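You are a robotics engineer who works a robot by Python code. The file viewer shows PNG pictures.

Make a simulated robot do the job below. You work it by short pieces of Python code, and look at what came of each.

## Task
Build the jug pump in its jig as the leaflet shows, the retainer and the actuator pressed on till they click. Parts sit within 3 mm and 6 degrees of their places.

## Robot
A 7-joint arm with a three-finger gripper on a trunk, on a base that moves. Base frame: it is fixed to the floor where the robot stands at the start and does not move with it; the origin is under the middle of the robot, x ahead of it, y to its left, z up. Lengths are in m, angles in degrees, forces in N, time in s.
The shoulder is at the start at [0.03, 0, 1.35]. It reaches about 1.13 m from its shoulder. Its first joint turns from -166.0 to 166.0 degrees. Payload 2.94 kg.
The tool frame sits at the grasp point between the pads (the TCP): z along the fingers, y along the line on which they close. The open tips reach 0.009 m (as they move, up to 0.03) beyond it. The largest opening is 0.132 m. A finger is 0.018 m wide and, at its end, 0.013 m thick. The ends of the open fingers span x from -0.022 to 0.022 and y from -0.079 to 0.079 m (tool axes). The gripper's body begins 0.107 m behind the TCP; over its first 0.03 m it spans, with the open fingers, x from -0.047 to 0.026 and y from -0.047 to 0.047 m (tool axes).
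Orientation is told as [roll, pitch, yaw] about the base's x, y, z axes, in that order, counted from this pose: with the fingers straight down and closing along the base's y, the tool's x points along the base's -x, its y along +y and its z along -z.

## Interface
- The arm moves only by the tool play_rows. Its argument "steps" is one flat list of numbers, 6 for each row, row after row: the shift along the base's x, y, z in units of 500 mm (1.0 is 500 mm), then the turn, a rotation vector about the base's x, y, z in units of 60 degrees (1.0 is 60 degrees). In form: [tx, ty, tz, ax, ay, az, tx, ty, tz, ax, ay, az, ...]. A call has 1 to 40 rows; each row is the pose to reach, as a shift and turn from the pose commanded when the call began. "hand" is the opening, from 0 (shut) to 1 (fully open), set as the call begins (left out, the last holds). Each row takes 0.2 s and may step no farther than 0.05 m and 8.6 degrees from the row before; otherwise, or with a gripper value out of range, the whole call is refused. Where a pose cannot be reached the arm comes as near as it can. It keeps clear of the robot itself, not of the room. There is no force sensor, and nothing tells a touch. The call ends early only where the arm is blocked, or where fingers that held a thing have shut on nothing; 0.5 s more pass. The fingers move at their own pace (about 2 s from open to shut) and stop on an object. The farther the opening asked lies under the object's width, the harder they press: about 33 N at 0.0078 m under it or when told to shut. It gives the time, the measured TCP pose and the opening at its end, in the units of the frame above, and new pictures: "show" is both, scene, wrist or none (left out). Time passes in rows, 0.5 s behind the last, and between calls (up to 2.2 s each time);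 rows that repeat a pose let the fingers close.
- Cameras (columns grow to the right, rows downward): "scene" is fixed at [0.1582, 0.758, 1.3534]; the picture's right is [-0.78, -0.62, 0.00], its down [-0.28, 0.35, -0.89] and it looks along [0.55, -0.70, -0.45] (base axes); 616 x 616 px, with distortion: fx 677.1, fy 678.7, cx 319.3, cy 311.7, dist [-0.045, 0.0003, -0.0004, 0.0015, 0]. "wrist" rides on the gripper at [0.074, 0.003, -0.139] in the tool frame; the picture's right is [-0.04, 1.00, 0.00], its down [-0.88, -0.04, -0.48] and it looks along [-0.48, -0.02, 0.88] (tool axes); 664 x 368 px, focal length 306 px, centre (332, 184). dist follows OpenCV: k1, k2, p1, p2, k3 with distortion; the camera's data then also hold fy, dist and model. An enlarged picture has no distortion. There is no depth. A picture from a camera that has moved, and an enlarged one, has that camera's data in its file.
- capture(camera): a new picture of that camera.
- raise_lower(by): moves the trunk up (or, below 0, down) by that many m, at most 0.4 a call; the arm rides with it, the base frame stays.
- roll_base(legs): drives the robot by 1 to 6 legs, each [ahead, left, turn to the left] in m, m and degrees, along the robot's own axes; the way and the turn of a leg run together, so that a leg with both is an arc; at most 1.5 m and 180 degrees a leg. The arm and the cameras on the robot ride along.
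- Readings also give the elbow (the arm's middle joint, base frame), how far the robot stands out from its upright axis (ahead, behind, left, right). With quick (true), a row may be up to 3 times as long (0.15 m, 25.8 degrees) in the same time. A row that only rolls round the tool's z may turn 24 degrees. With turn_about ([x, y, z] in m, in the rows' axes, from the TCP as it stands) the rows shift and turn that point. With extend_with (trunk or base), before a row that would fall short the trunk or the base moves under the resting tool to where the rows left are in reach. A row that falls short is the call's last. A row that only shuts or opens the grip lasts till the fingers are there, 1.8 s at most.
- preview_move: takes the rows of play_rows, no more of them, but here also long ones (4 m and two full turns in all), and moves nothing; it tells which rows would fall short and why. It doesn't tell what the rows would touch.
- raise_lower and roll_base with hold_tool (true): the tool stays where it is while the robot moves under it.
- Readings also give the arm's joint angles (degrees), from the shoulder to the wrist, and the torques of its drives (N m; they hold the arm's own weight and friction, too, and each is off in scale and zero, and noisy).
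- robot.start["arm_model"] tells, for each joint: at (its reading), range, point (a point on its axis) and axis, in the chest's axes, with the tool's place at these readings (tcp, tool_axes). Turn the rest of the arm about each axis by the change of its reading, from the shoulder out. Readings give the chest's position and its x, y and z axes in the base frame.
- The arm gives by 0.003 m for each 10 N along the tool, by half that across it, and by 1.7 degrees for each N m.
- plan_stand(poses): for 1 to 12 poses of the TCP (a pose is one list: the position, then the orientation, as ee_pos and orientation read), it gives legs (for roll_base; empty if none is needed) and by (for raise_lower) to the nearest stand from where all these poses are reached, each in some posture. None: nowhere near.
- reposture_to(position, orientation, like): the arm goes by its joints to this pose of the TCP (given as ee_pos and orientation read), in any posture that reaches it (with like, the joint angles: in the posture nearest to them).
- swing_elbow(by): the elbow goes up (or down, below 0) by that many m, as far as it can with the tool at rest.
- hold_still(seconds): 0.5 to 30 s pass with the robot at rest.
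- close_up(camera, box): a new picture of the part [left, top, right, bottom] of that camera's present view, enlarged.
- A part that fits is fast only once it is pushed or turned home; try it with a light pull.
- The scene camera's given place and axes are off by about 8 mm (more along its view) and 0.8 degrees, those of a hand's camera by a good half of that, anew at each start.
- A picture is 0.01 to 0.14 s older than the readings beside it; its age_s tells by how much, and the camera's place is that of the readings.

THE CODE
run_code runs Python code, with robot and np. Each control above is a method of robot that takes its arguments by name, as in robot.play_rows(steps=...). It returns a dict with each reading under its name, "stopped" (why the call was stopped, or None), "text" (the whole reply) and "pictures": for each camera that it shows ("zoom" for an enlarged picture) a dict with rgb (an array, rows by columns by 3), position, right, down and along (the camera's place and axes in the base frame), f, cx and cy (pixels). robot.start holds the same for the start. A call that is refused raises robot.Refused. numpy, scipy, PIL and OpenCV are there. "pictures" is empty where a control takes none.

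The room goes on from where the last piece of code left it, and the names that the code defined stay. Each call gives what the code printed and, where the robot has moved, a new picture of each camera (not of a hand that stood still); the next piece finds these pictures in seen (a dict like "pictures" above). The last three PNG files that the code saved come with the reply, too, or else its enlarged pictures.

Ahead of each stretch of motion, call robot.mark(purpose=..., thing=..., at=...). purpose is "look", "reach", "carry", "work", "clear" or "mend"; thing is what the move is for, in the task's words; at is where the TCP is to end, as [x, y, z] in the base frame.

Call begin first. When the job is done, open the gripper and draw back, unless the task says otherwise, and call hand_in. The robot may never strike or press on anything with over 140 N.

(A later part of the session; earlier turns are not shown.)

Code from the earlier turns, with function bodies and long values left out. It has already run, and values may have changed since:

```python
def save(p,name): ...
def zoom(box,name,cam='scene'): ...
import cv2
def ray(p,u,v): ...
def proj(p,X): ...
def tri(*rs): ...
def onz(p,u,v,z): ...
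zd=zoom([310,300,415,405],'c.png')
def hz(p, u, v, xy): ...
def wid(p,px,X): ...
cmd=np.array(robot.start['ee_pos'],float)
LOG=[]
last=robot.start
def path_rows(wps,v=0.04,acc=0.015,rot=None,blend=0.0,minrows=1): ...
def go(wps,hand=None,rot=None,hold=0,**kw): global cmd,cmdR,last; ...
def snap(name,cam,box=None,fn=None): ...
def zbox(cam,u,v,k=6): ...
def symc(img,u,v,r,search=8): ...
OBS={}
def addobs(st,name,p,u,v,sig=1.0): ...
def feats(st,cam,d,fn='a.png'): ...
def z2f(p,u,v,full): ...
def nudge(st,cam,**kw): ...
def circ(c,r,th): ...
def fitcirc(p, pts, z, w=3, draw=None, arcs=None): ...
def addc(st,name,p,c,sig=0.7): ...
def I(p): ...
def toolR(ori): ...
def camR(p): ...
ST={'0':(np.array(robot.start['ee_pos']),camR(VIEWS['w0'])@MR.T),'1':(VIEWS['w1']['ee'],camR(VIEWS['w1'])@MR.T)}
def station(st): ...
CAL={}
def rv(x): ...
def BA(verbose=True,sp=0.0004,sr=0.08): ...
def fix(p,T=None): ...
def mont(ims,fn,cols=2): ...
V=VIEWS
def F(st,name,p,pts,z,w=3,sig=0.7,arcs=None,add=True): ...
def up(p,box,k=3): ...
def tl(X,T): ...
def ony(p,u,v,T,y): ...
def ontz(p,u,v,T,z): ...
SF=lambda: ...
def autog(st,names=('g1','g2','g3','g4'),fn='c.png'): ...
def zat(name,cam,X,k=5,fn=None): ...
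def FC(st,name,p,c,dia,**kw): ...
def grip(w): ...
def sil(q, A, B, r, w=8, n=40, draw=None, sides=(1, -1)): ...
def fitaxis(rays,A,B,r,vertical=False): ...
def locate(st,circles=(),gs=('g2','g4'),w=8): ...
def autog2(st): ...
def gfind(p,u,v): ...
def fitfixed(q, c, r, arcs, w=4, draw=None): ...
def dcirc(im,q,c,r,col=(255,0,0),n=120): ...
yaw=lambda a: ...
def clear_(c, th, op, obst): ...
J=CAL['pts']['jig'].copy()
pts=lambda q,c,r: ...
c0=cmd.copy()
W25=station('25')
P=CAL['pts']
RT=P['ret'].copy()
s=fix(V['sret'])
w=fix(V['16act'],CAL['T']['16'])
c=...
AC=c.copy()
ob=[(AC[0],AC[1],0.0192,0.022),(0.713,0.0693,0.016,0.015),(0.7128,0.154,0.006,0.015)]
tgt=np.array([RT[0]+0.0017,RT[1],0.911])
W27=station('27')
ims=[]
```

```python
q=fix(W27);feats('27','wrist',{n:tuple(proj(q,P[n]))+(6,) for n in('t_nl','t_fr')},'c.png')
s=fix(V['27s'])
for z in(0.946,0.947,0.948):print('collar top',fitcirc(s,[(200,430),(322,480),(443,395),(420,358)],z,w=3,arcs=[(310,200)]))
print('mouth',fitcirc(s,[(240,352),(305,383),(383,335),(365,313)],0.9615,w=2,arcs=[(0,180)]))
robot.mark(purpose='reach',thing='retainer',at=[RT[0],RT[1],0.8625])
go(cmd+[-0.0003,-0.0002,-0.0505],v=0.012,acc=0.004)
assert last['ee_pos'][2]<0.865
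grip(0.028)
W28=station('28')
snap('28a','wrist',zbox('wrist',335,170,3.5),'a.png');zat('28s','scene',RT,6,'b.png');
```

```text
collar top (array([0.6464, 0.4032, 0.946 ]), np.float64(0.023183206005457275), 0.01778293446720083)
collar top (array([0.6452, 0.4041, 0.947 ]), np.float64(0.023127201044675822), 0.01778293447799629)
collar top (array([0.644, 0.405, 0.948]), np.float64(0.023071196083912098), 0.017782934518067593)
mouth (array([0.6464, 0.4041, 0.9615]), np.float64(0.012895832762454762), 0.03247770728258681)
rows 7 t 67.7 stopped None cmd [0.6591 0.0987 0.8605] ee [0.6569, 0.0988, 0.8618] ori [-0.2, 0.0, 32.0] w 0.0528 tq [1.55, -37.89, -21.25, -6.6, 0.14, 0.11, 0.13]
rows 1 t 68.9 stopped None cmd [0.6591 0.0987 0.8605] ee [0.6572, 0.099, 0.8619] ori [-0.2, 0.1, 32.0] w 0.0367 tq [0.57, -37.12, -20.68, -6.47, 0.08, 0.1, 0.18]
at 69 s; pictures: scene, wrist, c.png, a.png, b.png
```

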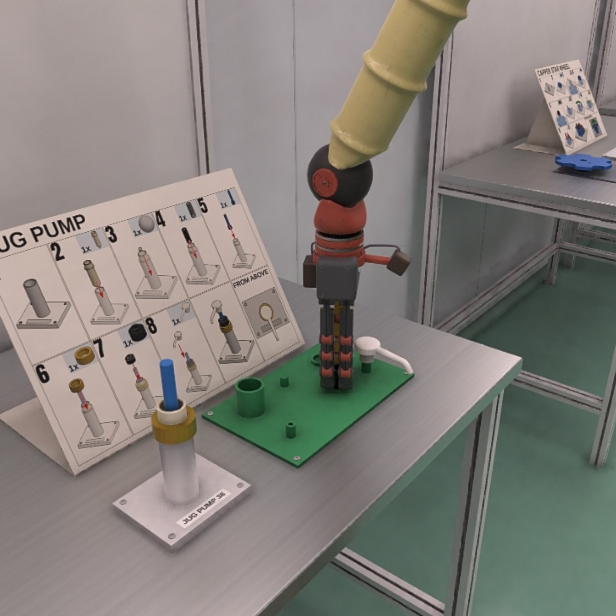

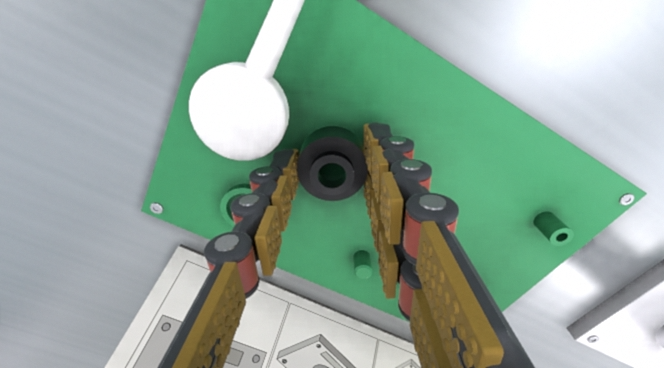

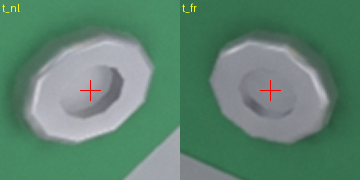

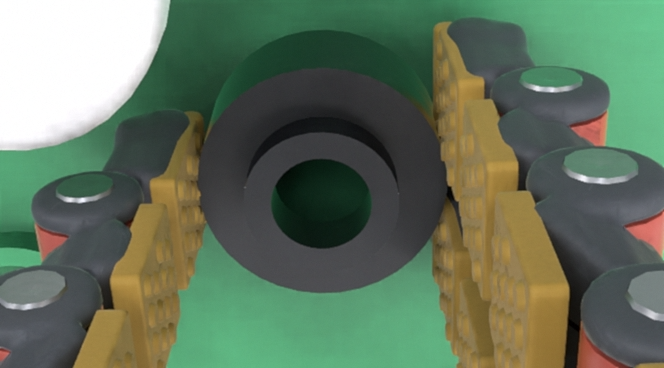

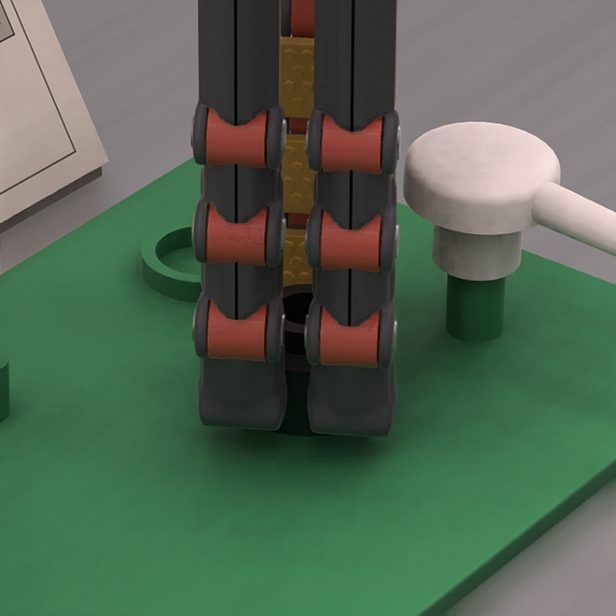

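```python
nudge('27','wrist',t_nl=(91,92),t_fr=(88,95))
w=fix(V['28a']);c,r,e=fitcirc(w,[(271,203),(321,158),(371,203),(321,248)],RT[2]);RTt=tl(c,ST['28']);print(RTt,r)
snap('28act','wrist',zbox('wrist',255,85,2.2))
ST_top,e=tri(ray(fix(W25),330,258.5),ray(fix(V['27s']),285,112.5));print(ST_top,e)
robot.mark(purpose='carry',thing='retainer',at=[0.646,0.404,0.975])
tx=0.6477;ty=0.4038
go([[cmd[0],cmd[1],0.935],[0.652,0.27,1.075],[tx,ty,1.08],[tx,ty,1.0285]],rot=yaw(0),v=0.04,acc=0.006,blend=0.03)
W29=station('29')
snap('29a','wrist',zbox('wrist',335,160,3.5),'a.png');zat('29s','scene',[0.6461,0.4035,0.99],5.5,'b.png');
```

```text
[0.0008 0.0004 0.0027] 0.007357077021760693
[0.6454 0.4045 1.0137] [8.829388053242715e-05, 8.829388053250158e-05]
rows 18 t 72.9 stopped None cmd [0.6477 0.4038 1.0285] ee [0.6453, 0.4038, 1.0303] ori [-0.4, 0.1, 0.1] w 0.0367 tq [0.93, -40.57, -24.04, -9.51, 0.28, -0.03, -0.01]
at 73 s; pictures: scene, wrist, a.png, b.png
```

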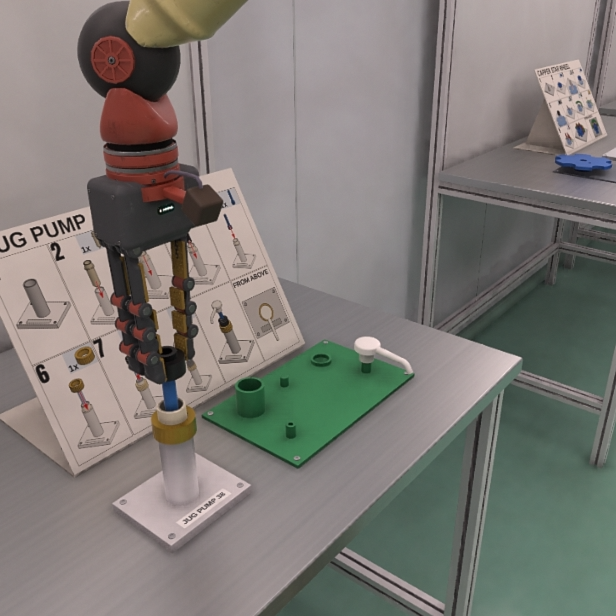

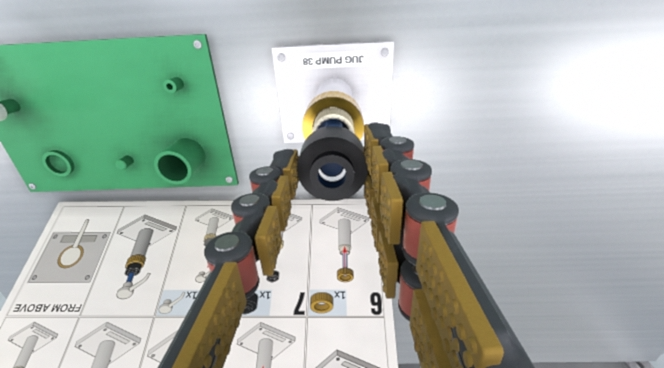

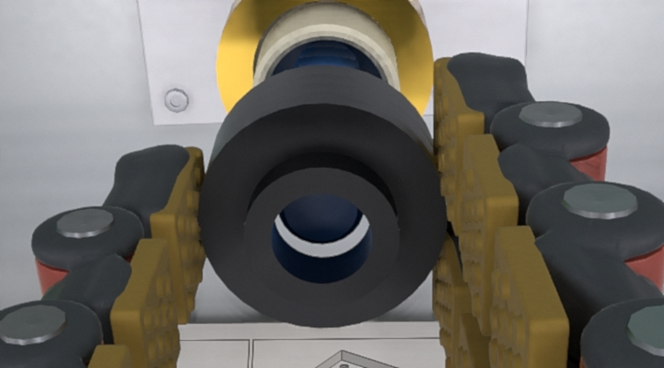

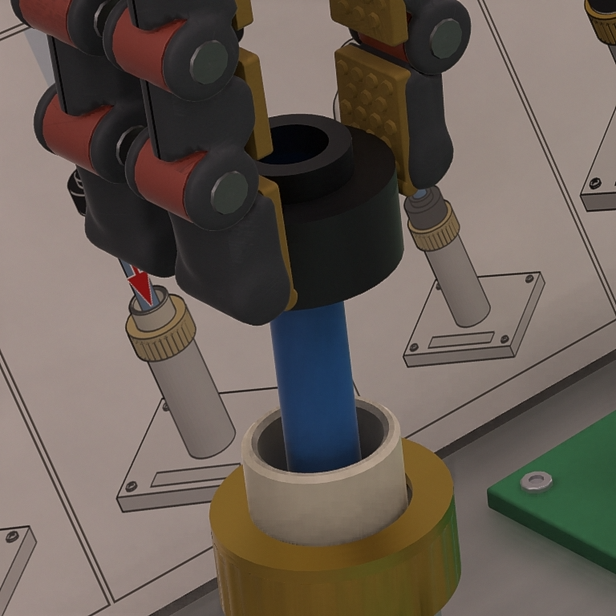

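```python
ims=[];autog2('29');q=fix(W29);P=CAL['pts']
feats('29','wrist',{n:tuple(proj(q,P[n]))+(4.5,) for n in('t_nl','t_fl','t_fr')},'c.png')
nudge('29','wrist',t_nl=(86,92),t_fl=(87,93),t_fr=(86,93))
BA(False);T29=CAL['T']['29'];print(T29[0],CAL['pts']['jig'])
w=fix(V['29a'],T29);s=fix(V['29s']);zt=T29[0][2]-0.0027;i1=I(w);i2=I(s)
print('hole wrist',fitcirc(w,[(271,238),(321,193),(371,238),(321,283)],zt,draw=i1))
print('stem wrist',fitfixed(w,[0.6454,0.4043,1.0125],0.00675,[(35,145)],w=8,draw=i1))
print('hole low',fitfixed(w,[0.645,0.404,zt-0.009],0.00735,[(40,140)],w=6,draw=i1))
print('hole scene',fitcirc(s,pts(s,[0.645,0.404,zt],0.00735),zt,w=5,arcs=[(250,140)],draw=i2))
print('bottom scene',fitfixed(s,[0.645,0.404,zt-0.0235],0.0186,[(0,95)],w=6,draw=i2))
print('bore wrist',fitfixed(w,[0.646,0.404,0.9603],0.01195,[(215,325)],w=4,draw=i1))
i1.save('a.png');i2.save('b.png')
```

```text
g1 [-6.8  7.9] g2 [-7.3  8.1] g3 [-6.   7.5] g4 [-6.5  7.7] 
[0.6455 0.4045 1.0295] [0.6461 0.4036 0.9409]
hole wrist (array([0.6447, 0.4049, 1.0268]), np.float64(0.007391284382940845), 0.08125197980344413)
stem wrist (array([0.646 , 0.4044, 1.0125]), 0.06855737738490292)
hole low (array([0.645 , 0.4048, 1.0178]), 0.049239458290232754)
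hole scene (array([0.6441, 0.4055, 1.0268]), np.float64(0.007400268396647726), 0.0076268811381732925)
bottom scene (array([0.6432, 0.406 , 1.0033]), 0.16650385824940536)
bore wrist (array([0.6456, 0.4038, 0.9603]), 0.3088007213793549)
at 73 s; pictures: c.png, a.png, b.png
```

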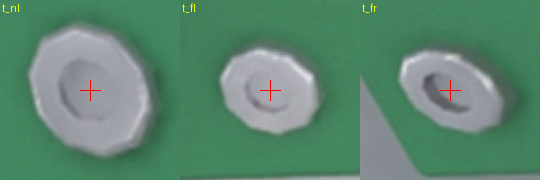

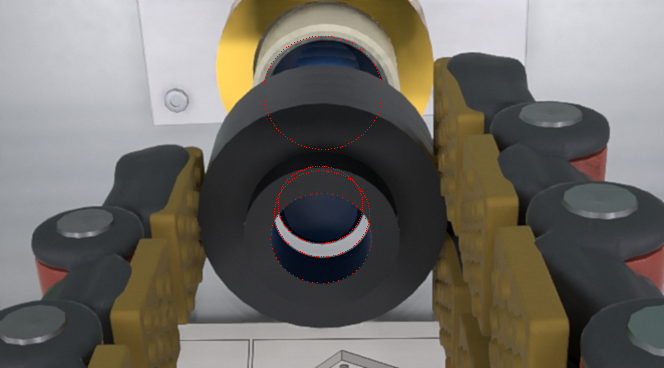

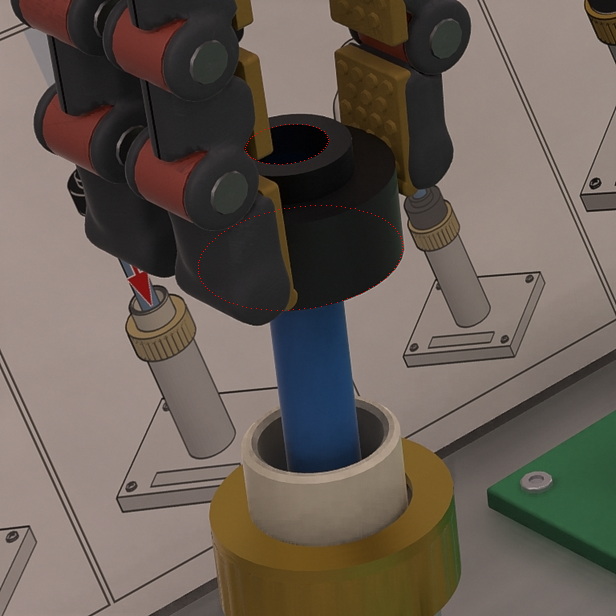

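```python
robot.mark(purpose='carry',thing='retainer',at=[0.6467,0.4037,0.990])
c0=cmd.copy()
go([c0+[0.0009,-0.0005,-0.0015],c0+[0.001,-0.0006,-0.039]],v=0.008,acc=0.002)
W30=station('30')
snap('30a','wrist',zbox('wrist',335,170,3.2),'a.png');zat('30s','scene',[0.6461,0.4035,0.975],5.5,'b.png');
```

```text
rows 8 t 75.0 stopped None cmd [0.6487 0.4032 0.9895] ee [0.6469, 0.4031, 0.9904] ori [-0.4, 0.1, 0.1] w 0.0367 tq [0.91, -41.75, -23.86, -9.57, 0.03, 0.02, 0.09]
at 75 s; pictures: scene, wrist, a.png, b.png
```

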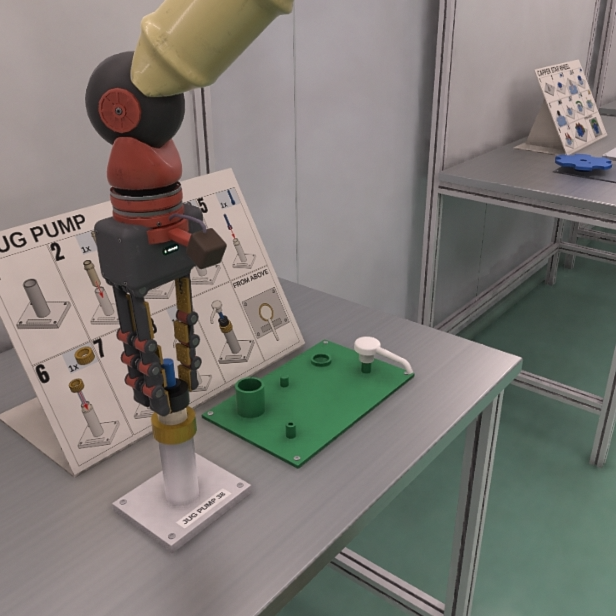

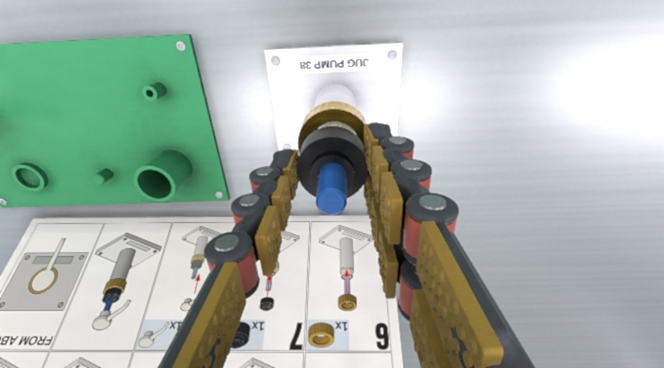

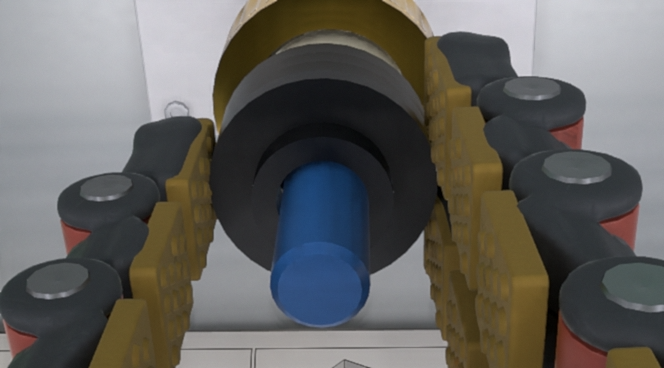

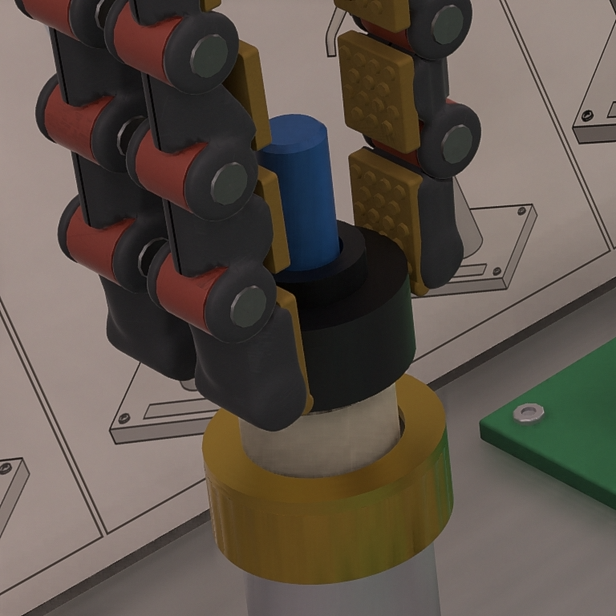

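```python
AM=robot.start['arm_model']
def jac(r):
    q=np.radians(np.array(r['joint angles'])-AM['at']);Pn=np.array(AM['point'],float);Ax=np.array(AM['axis'],float);t=np.array(AM['tcp'],float)
    for i in range(7):
        R=rv(Ax[i]*q[i]);Pn[i+1:]=(Pn[i+1:]-Pn[i])@R.T+Pn[i];Ax[i+1:]=Ax[i+1:]@R.T;t=R@(t-Pn[i])+Pn[i]
    return np.cross(Ax,t-Pn)
def force(r,r0):
    d=np.array(r['joint torques'])-r0['joint torques'];wt=1/np.array([.5,.6,.45,.45,.12,.12,.1])
    return -np.linalg.lstsq(jac(r)*wt[:,None],d*wt,rcond=None)[0]
print('earlier contact',force([r for c,r in LOG if r['t']==50.2][0],[r for c,r in LOG if r['t']==51.8][0]))
r0=last
robot.mark(purpose='work',thing='retainer',at=[0.6467,0.4035,0.973])
go(cmd+[0,0.0002,-0.021],v=0.004,acc=0.002);print('F',force(last,r0))
W31=station('31')
snap('31a','wrist',zbox('wrist',335,170,3.2),'a.png');zat('31s','scene',[0.6461,0.4035,0.975],5.5,'b.png');
```

```text
earlier contact [-3.5313  5.9786 20.0178]
rows 7 t 76.7 stopped None cmd [0.6487 0.4034 0.9685] ee [0.6475, 0.4035, 0.9744] ori [-0.4, 0.1, 0.1] w 0.0367 tq [0.34, -34.7, -20.6, -7.84, 0.11, -0.64, 0.17]
F [-1.9494 -1.9212  9.5792]
at 77 s; pictures: scene, wrist, a.png, b.png
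```

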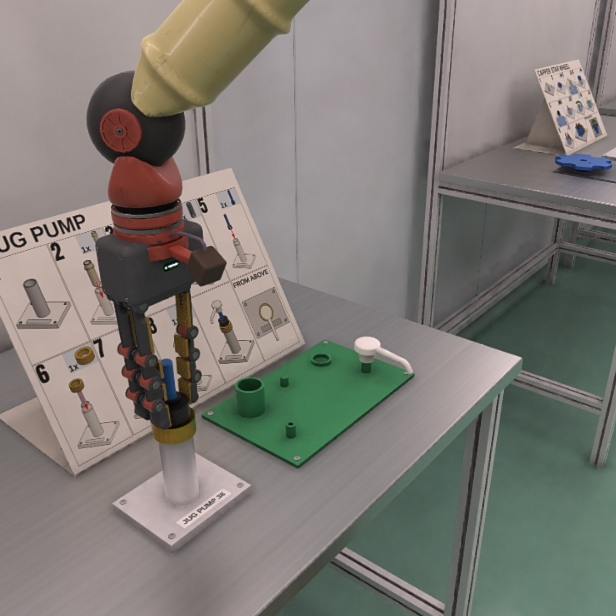

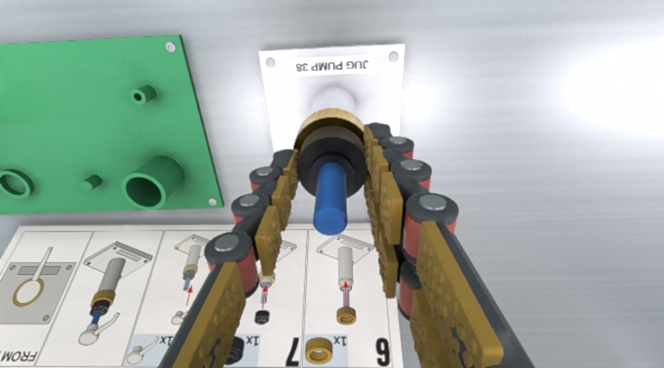

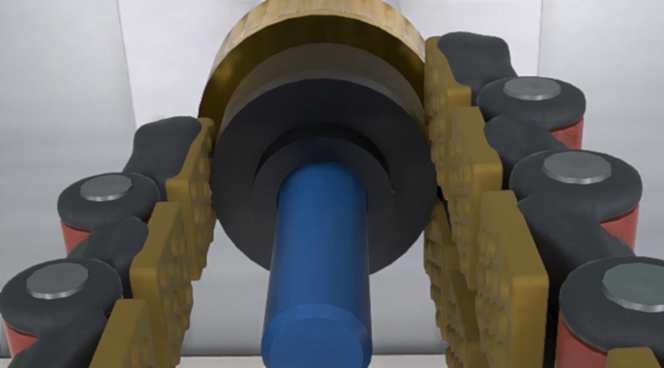

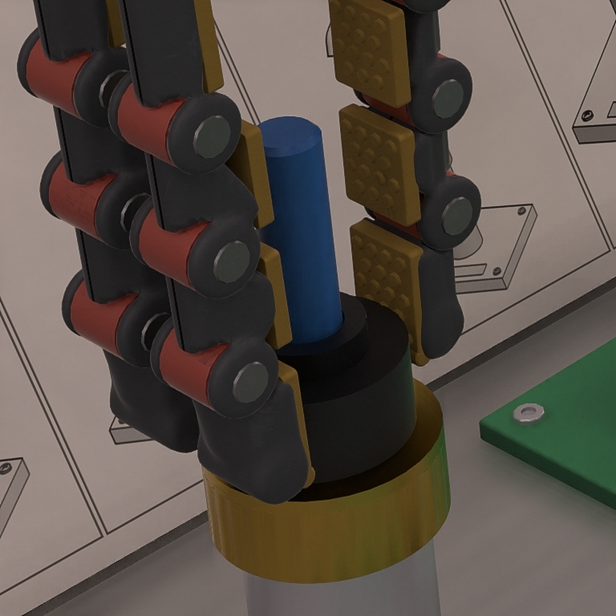

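```python
def retz(p,z0,xy=None,draw=None):
    s=fix(p);xy=J[:2] if xy is None else xy
    c,e=fitfixed(s,[xy[0],xy[1],z0],0.0186,[(0,85)],w=7,draw=draw);u,v=proj(s,c);return round(hz(s,u,v,xy),5),np.round([u,v],1),round(e,2)
J=CAL['pts']['jig'].copy()
print(retz(V['30s'],0.9635),retz(V['31s'],0.9478))
robot.mark(purpose='work',thing='retainer',at=[0.6467,0.4035,0.973])
go(cmd+[-0.0004,0,-0.010],v=0.003,acc=0.002);print('F',force(last,r0))
snap('32a','wrist',zbox('wrist',335,170,3.2),'a.png');zat('32s','scene',[0.6461,0.4035,0.975],5.5,'b.png');print(retz(V['32s'],0.947))
```

```text
(np.float64(0.96364), array([316.8, 356.7]), 0.21) (np.float64(0.94762), array([318.5, 426.9]), 0.03)
rows 5 t 78.1 stopped None cmd [0.6483 0.4034 0.9585] ee [0.6469, 0.404, 0.9735] ori [-0.3, 0.0, 0.2] w 0.0367 tq [0.73, -23.71, -13.4, -4.88, 0.36, -2.38, 0.09]
F [-7.1219 -5.7964 28.0622]
(np.float64(0.9476), array([318.2, 427.1]), 0.05)
at 78 s; pictures: scene, wrist, a.png, b.png
```

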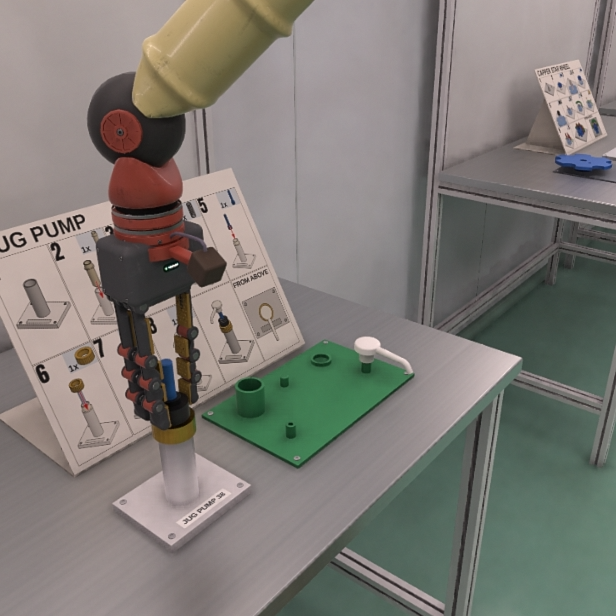

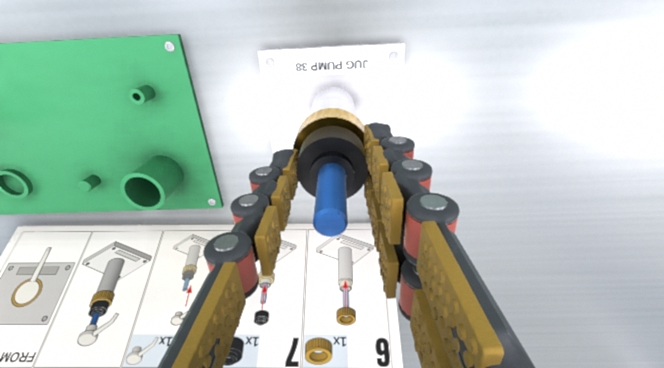

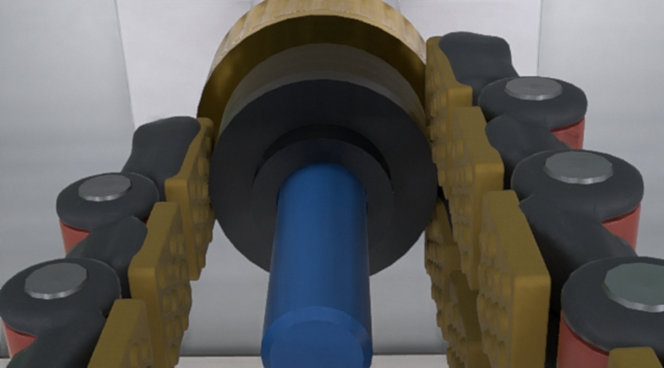

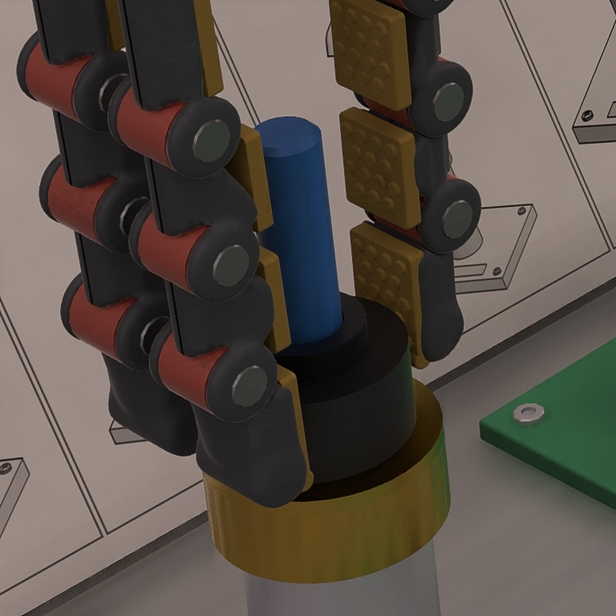

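```python
def colz(p,z0,draw=None):
    s=fix(p);c,e=fitfixed(s,[J[0],J[1],z0],0.0231,[(30,150)],w=9,draw=draw);u,v=proj(s,c);return round(hz(s,u,v,J),5),np.round([u,v],1),round(e,2)
robot.mark(purpose='work',thing='retainer',at=[0.6467,0.4035,0.978])
go([0.6483,0.4034,0.977],v=0.005,acc=0.003);print('F',force(last,r0))
snap('33a','wrist',zbox('wrist',335,170,3.2),'a.png');zat('33s','scene',[0.6461,0.4035,0.975],5.5,'b.png');print(retz(V['33s'],0.951),colz(V['32s'],0.928),colz(V['33s'],0.931))
```

```text
rows 5 t 79.5 stopped None cmd [0.6483 0.4034 0.977 ] ee [0.6478, 0.4031, 0.9792] ori [-0.3, 0.0, 0.1] w 0.0367 tq [0.52, -41.55, -23.33, -9.65, 0.08, 0.29, 0.01]
F [ 0.9611  0.1708 -0.2597]
(np.float64(0.9529), array([327. , 402.7]), 0.16) (np.float64(0.92773), array([330.9, 510.7]), 0.01) (np.float64(0.93297), array([338.4, 487.2]), 0.06)
at 80 s; pictures: scene, wrist, a.png, b.png
```

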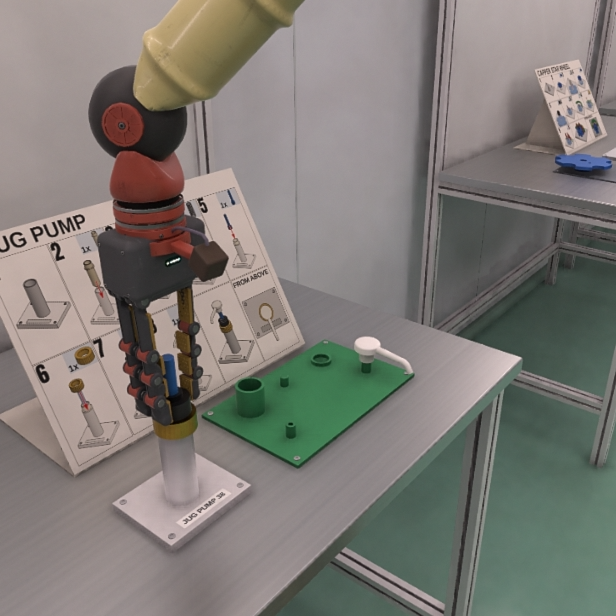

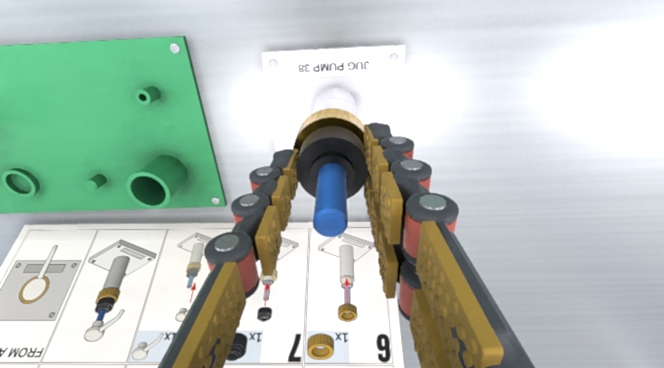

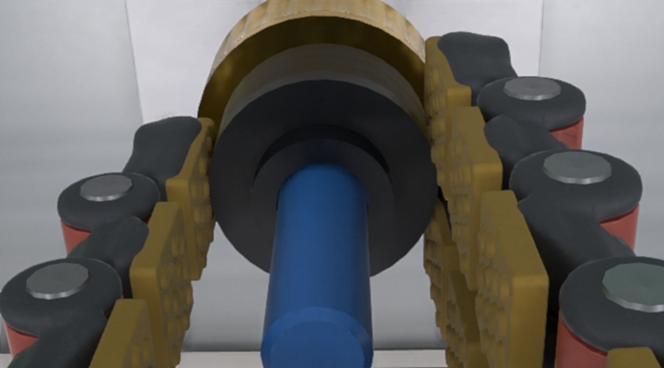

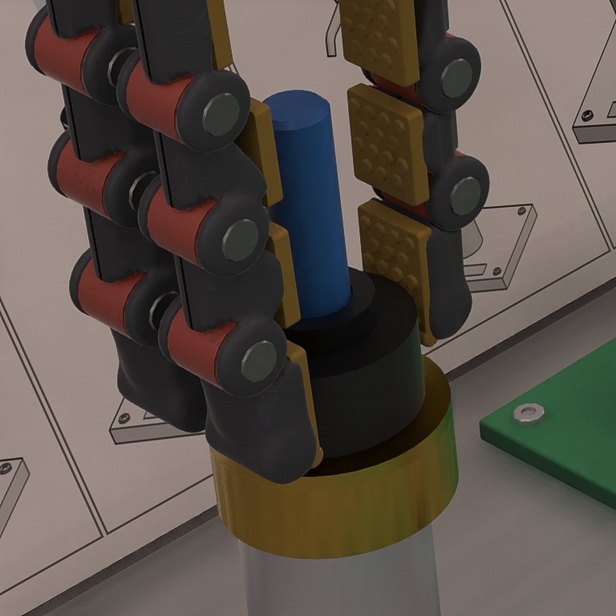

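```python
robot.mark(purpose='work',thing='retainer',at=[0.647,0.4035,0.9735])
go(cmd+[-0.0003,0.0004,-0.0062],v=0.003,acc=0.002);print('F',force(last,r0))
zat('34s','scene',[0.6461,0.4035,0.975],5.5);print(retz(V['34s'],0.9476),colz(V['34s'],0.928))
p=snap('leaf','scene',[215,260,315,360]);save(p,'a.png')
for nm,T,z,L_,R_ in[('27act',CAL['T']['27'],0.877,[(303,112),(355,2)],[(344,136),(402,2)]),('w1a',CAL['T']['1'],0.877,[(142,165),(141,60)],[(164,165),(162,60)])]:
    w=fix(V[nm],T);a=np.array([onz(w,*u,z) for u in L_]);b=np.array([onz(w,*u,z) for u in R_]);print(nm,a[:,:2].ravel(),b[:,:2].ravel())
print('tip',tri(ray(fix(V['w1a'],CAL['T']['1']),149.5,27),ray(fix(zd),592,428)),tri(ray(fix(V['22act'],CAL['T']['22']),21,30),ray(fix(zd),592,428)))
save(V['28act'],'b.png')
```

```text
rows 3 t 80.6 stopped None cmd [0.648  0.4038 0.9708] ee [0.6465, 0.405, 0.9729] ori [-0.3, 0.0, 0.1] w 0.0367 tq [0.01, -39.31, -22.67, -8.62, 0.1, 0.24, 0.19]
F [ 0.9767 -0.2553  2.1844]
(np.float64(0.9471), array([326.9, 428. ]), 0.06) (np.float64(0.92723), array([338.7, 511.6]), 0.01)
27act [0.624  0.0434 0.5976 0.0442] [0.6239 0.0542 0.5925 0.0533]
w1a [0.6244 0.0439 0.5774 0.0439] [0.6248 0.0541 0.5778 0.053 ]
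tip (array([0.5668, 0.0488, 0.8609]), [0.0004971919903705503, 0.0004971919903705438]) (array([0.5672, 0.0493, 0.8611]), [3.4356894501760864e-05, 3.4356894501868336e-05])
at 81 s; pictures: scene, wrist, a.png, b.png
```

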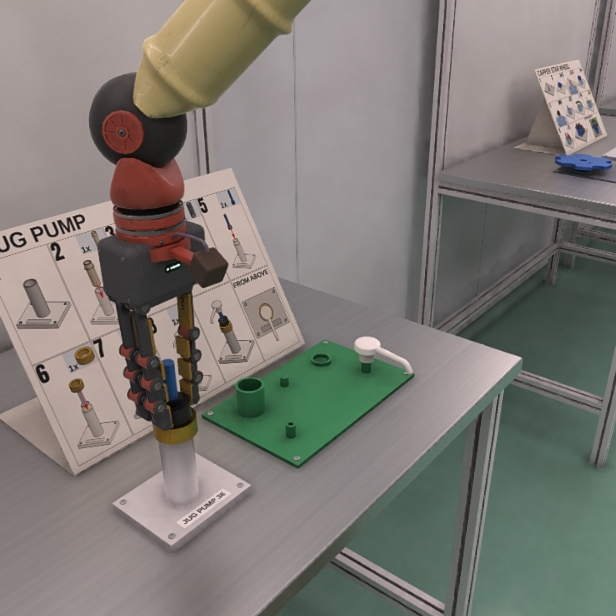

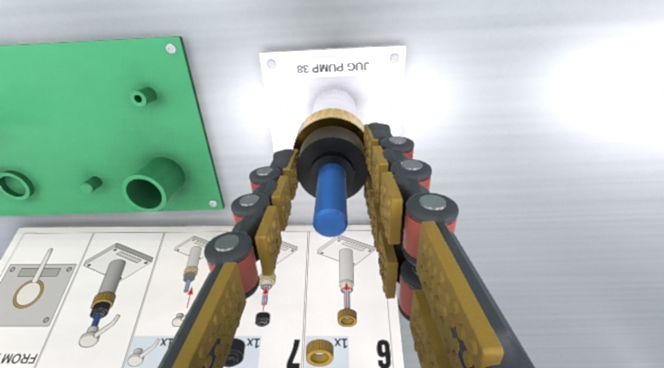

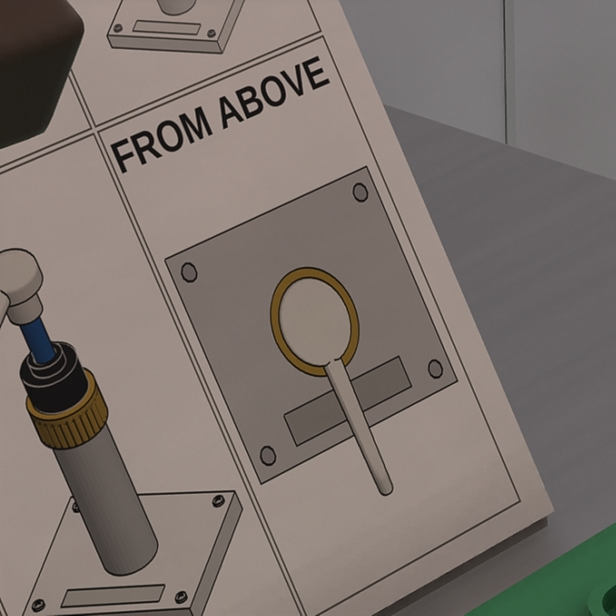

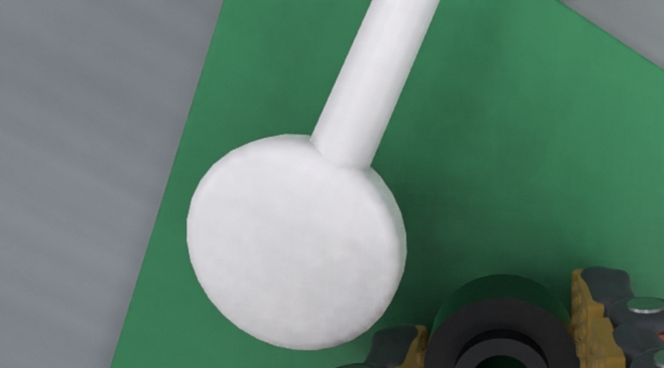

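```python
H=cv2.getPerspectiveTransform(np.float32([[189,272],[360,192],[435,369],[267.5,455.5]]),np.float32([[-51,-41],[51,-41],[51,41],[-51,41]]))
q=cv2.perspectiveTransform(np.float32([[[315,322],[387,490]]]),H)[0];print(q,np.degrees(np.arctan2(*(q[1]-q[0]))))
w=fix(V['27act'],CAL['T']['27']);c,r,e=fitcirc(w,[(210,185),(293,273),(369,195),(280,112)],0.881,w=3,arcs=[(20,230)]);print(c,r,e,AC)
AC=np.array([0.6427,0.0491,0.8836])
robot.mark(purpose='clear',thing='retainer',at=[0.647,0.4035,1.06])
grip(0.053)
W35=station('35');snap('35a','wrist',zbox('wrist',335,175,2.8),'c.png')
robot.mark(purpose='reach',thing='actuator',at=[AC[0],AC[1],0.888])
tgt=np.array([AC[0]+0.0017,AC[1],0.9135])
go([[cmd[0],cmd[1],1.075],[0.647,0.29,1.06],[tgt[0],tgt[1],0.965],tgt],v=0.042,acc=0.007,blend=0.03)
W36=station('36')
w=fix(snap('36a','wrist',zbox('wrist',335,105,1.8)));im=I(w)
c,r,e=fitcirc(w,pts(w,[AC[0],AC[1],0.882],0.019),0.882,w=6,arcs=[(0,180)],draw=im);print(c,r,e,tl(c,ST['36']));im.save('a.png')
zat('36s','scene',[0.6461,0.4035,0.975],5.5,'b.png');
```

```text
[[ 0.1238  0.2729]
 [ 0.3638 77.0824]] 0.17901519
[0.6432 0.0487 0.881 ] 0.01906513719861556 0.023922179419220757 [0.6427 0.0489 0.882 ]
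rows 1 t 81.4 stopped None cmd [0.648  0.4038 0.9708] ee [0.6455, 0.4023, 0.9725] ori [-0.3, 0.1, 0.1] w 0.0527 tq [0.74, -41.11, -24.27, -9.34, 0.07, -0.02, 0.11]
rows 18 t 85.4 stopped None cmd [0.6444 0.0491 0.9135] ee [0.6423, 0.0487, 0.9138] ori [-0.3, 0.1, 0.1] w 0.0527 tq [0.53, -38.11, -20.27, -8.03, 0.18, 0.0, 0.07]
[0.6416 0.0484 0.882 ] 0.018727848847114276 0.03135304358097715 [ 0.0006 -0.0002  0.0318]
at 85 s; pictures: scene, wrist, c.png, a.png, b.png
```

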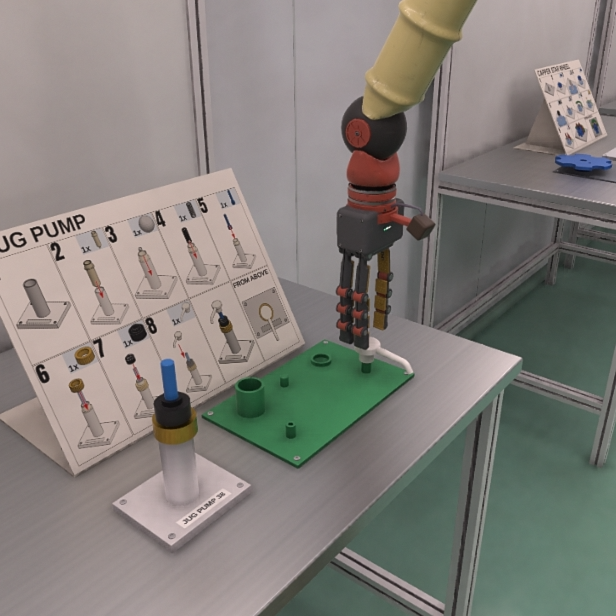

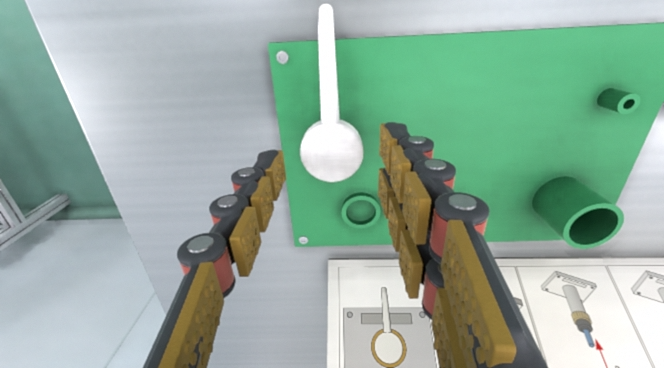

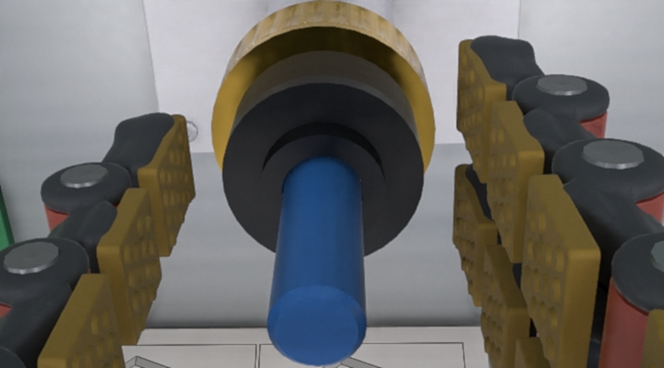

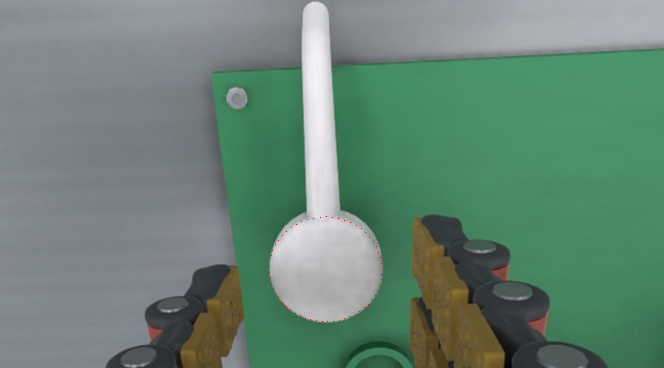

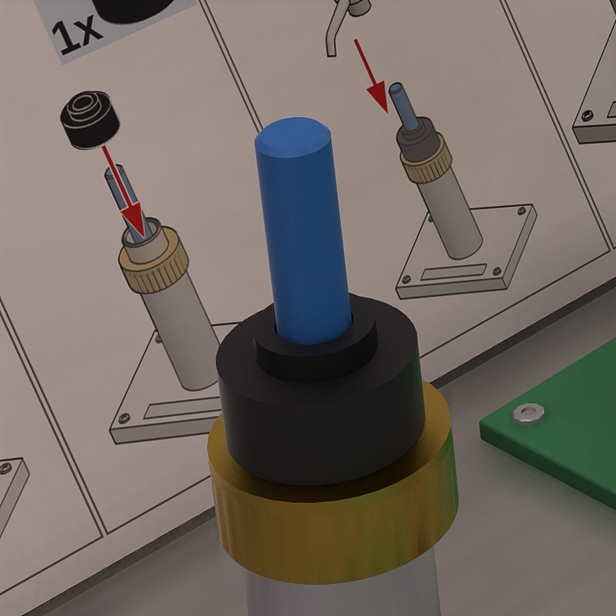

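```python
w=fix(V['35a']);s=fix(V['36s'])
print('stem top',tri(ray(w,317,331),ray(s,293,133)))
print('ret shoulder',fitcirc(w,[(222,172),(323,83),(423,168),(395,236)],0.9647,w=3,arcs=[(130,50)]),fitcirc(s,[(216,365),(318,408),(419,335),(390,303)],0.9647,w=3,arcs=[(300,230)]))
robot.mark(purpose='reach',thing='actuator',at=[AC[0],AC[1],0.888])
go(cmd+[-0.0002,0,-0.0265],v=0.009,acc=0.004)
assert last['ee_pos'][2]<0.891
grip(0.029)
W37=station('37')
snap('37a','wrist',zbox('wrist',335,115,1.6),'a.png');zat('37s','scene',AC-[0.01,0,0.01],6,'b.png');
```

```text
stem top (array([0.6458, 0.4026, 1.0129]), [0.00022794522721760076, 0.00022794522721754715])
ret shoulder (array([0.6456, 0.4024, 0.9647]), np.float64(0.019085057296199005), 0.026310914488222724) (array([0.6466, 0.4025, 0.9647]), np.float64(0.019003797827854208), 0.07169083851148769)
rows 5 t 86.6 stopped None cmd [0.6442 0.0491 0.887 ] ee [0.6419, 0.0486, 0.8884] ori [-0.3, 0.1, 0.1] w 0.0527 tq [0.34, -36.49, -20.51, -6.3, 0.01, 0.0, 0.14]
rows 1 t 88.1 stopped None cmd [0.6442 0.0491 0.887 ] ee [0.6422, 0.0491, 0.8881] ori [-0.4, 0.2, 0.1] w 0.0371 tq [1.25, -36.13, -20.65, -6.76, 0.11, 0.07, 0.08]
at 88 s; pictures: scene, wrist, a.png, b.png
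```

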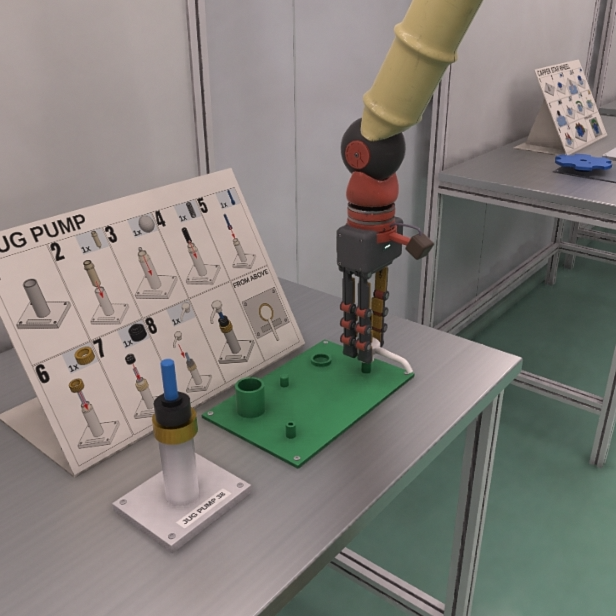

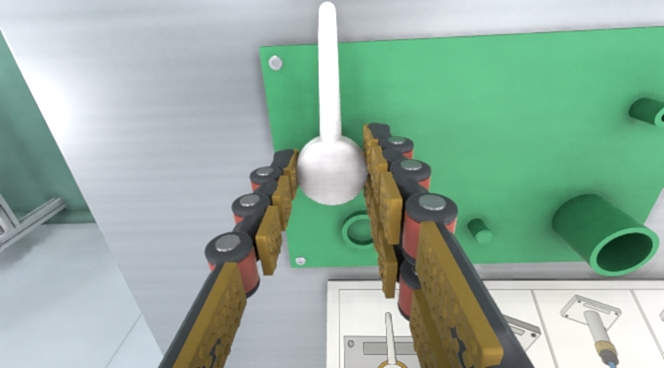

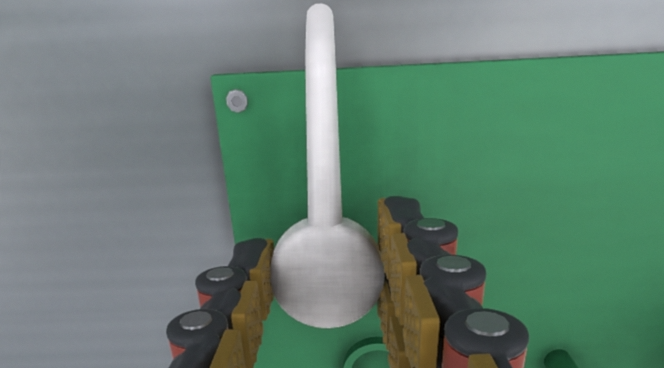

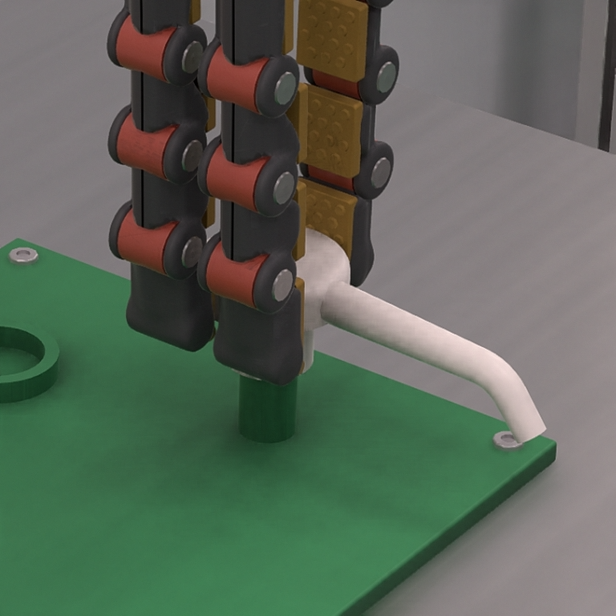

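```python
robot.mark(purpose='carry',thing='actuator',at=[0.6465,0.4028,1.03])
tx=0.6483;ty=0.4026
go([[cmd[0],cmd[1],0.975],[0.646,0.22,1.09],[tx,ty,1.095],[tx,ty,1.0505]],v=0.04,acc=0.006,blend=0.03)
W38=station('38');r0=last
snap('38a','wrist',zbox('wrist',335,115,1.6),'a.png');zat('38s','scene',[0.6461,0.4035,1.01],6,'b.png');
ims=[];autog2('38');q=fix(W38);P=CAL['pts']
feats('38','wrist',{n:tuple(proj(q,P[n]))+(4.5,) for n in('t_nl','t_fl','t_fr','j_nl','j_nr','j_fr')},'c.png')
```

```text
rows 19 t 92.4 stopped None cmd [0.6483 0.4026 1.0505] ee [0.6471, 0.4008, 1.0535] ori [-0.1, 0.2, 0.1] w 0.0371 tq [1.06, -40.96, -24.89, -10.5, 0.12, 0.23, 0.07]
g1 [-3.1  7.4] g2 [-3.1  7.8] g3 [-3.7  7.2] g4 [-2.9  8.4]
at 92 s; pictures: scene, wrist, a.png, b.png, c.png
```

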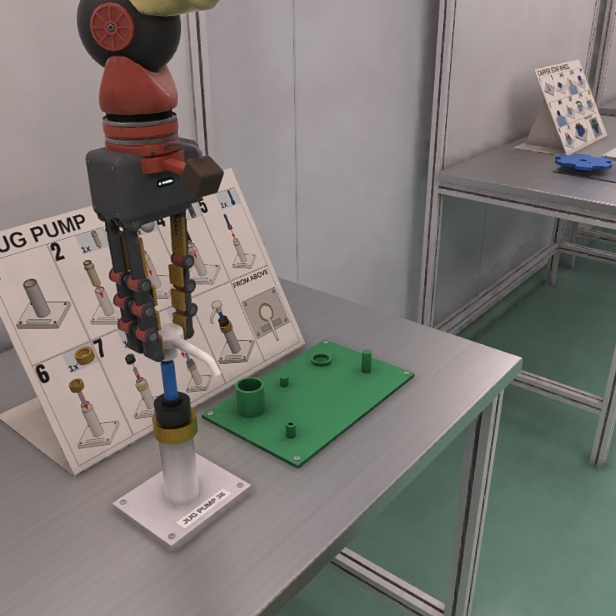

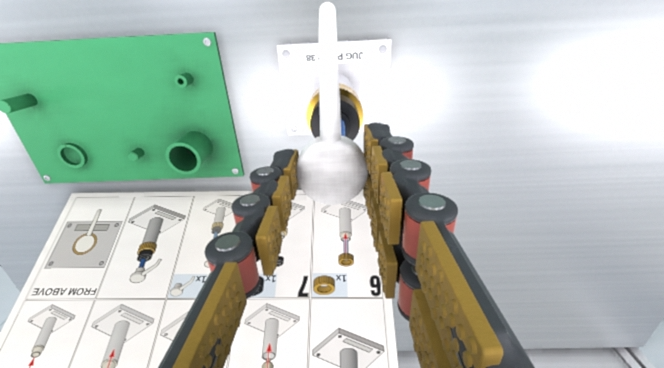

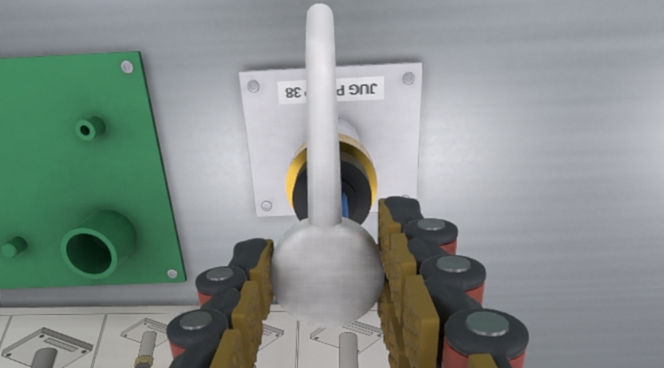

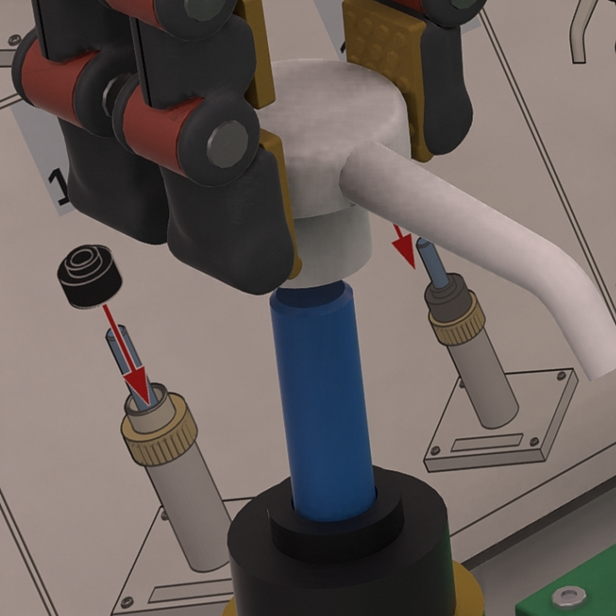

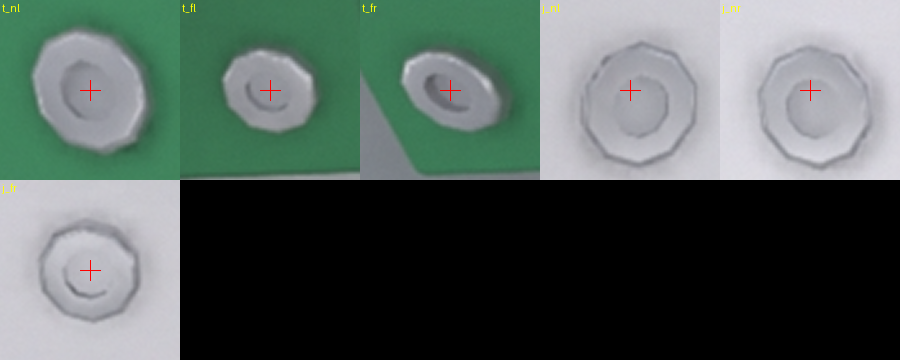

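```python
for n in('t_nl','t_fl','t_fr','j_nl','j_nr','j_fr'):OBS[('38','wrist',n)]['h']=35
nudge('38','wrist',t_nl=(87,91),t_fl=(88,92),t_fr=(87,93),j_nl=(101,106),j_nr=(93,108),j_fr=(88,95))
BA(False);T38=CAL['T']['38'];J=CAL['pts']['jig'].copy();print(T38[0],J)
w=fix(snap('38b','wrist',zbox('wrist',333,148,2.9)),T38);s=fix(V['38s']);i1=I(w);i2=I(s);t=T38[0]
print('head wrist',fitfixed(w,[t[0]-0.0005,t[1],t[2]-0.0065],0.0188,[(10,170)],w=6,draw=i1))
w37=fix(V['37a']);c,e=fitfixed(w37,[0.6417,0.049,0.8816],0.0188,[(10,170)],w=4);print('head in tool at pick',tl(c,ST['37']),'->',t+T38[1]@tl(c,ST['37']))
print('ret wrist',fitfixed(w,[0.646,0.4028,0.9647],0.019,[(150,210),(330,30)],w=4,draw=i1))
print('collar wrist',fitfixed(w,[0.646,0.4028,0.9463],0.0231,[(150,215),(325,30)],w=4,draw=i1))
for dz in(0.032,0.033,0.034):print('sleeve scene',fitfixed(s,[t[0]-0.0005+(dz-0.033)*1.2,t[1]-(dz-0.033)*.9,t[2]-dz],0.0108,[(0,95)],w=6,draw=i2))
s2=fix(V['36s'])
for z in(1.0113,1.0123,1.0133):print('stem scene',onz(s2,293.3,138.5,z))
i1.save('a.png');i2.save('b.png')
```

```text
[0.6467 0.4018 1.0528] [0.6462 0.4035 0.9409]
head wrist (array([0.647 , 0.402 , 1.0463]), 0.6173299628031861)
head in tool at pick [-0.0005  0.0001  0.0065] -> [0.6472 0.4019 1.0463]
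ret wrist (array([0.6457, 0.4033, 0.9647]), 0.20885044189045462)
collar wrist (array([0.6449, 0.403 , 0.9463]), 0.23946468753370453)
sleeve scene (array([0.6448, 0.4037, 1.0208]), 0.06381723045839648)
sleeve scene (array([0.6462, 0.4026, 1.0198]), 0.06358265303605576)
sleeve scene (array([0.6476, 0.4016, 1.0188]), 0.06358561434426357)
stem scene [0.6469 0.4021 1.0113]
stem scene [0.6455 0.4031 1.0123]
stem scene [0.6441 0.4042 1.0133]
at 92 s; pictures: a.png, b.png
```

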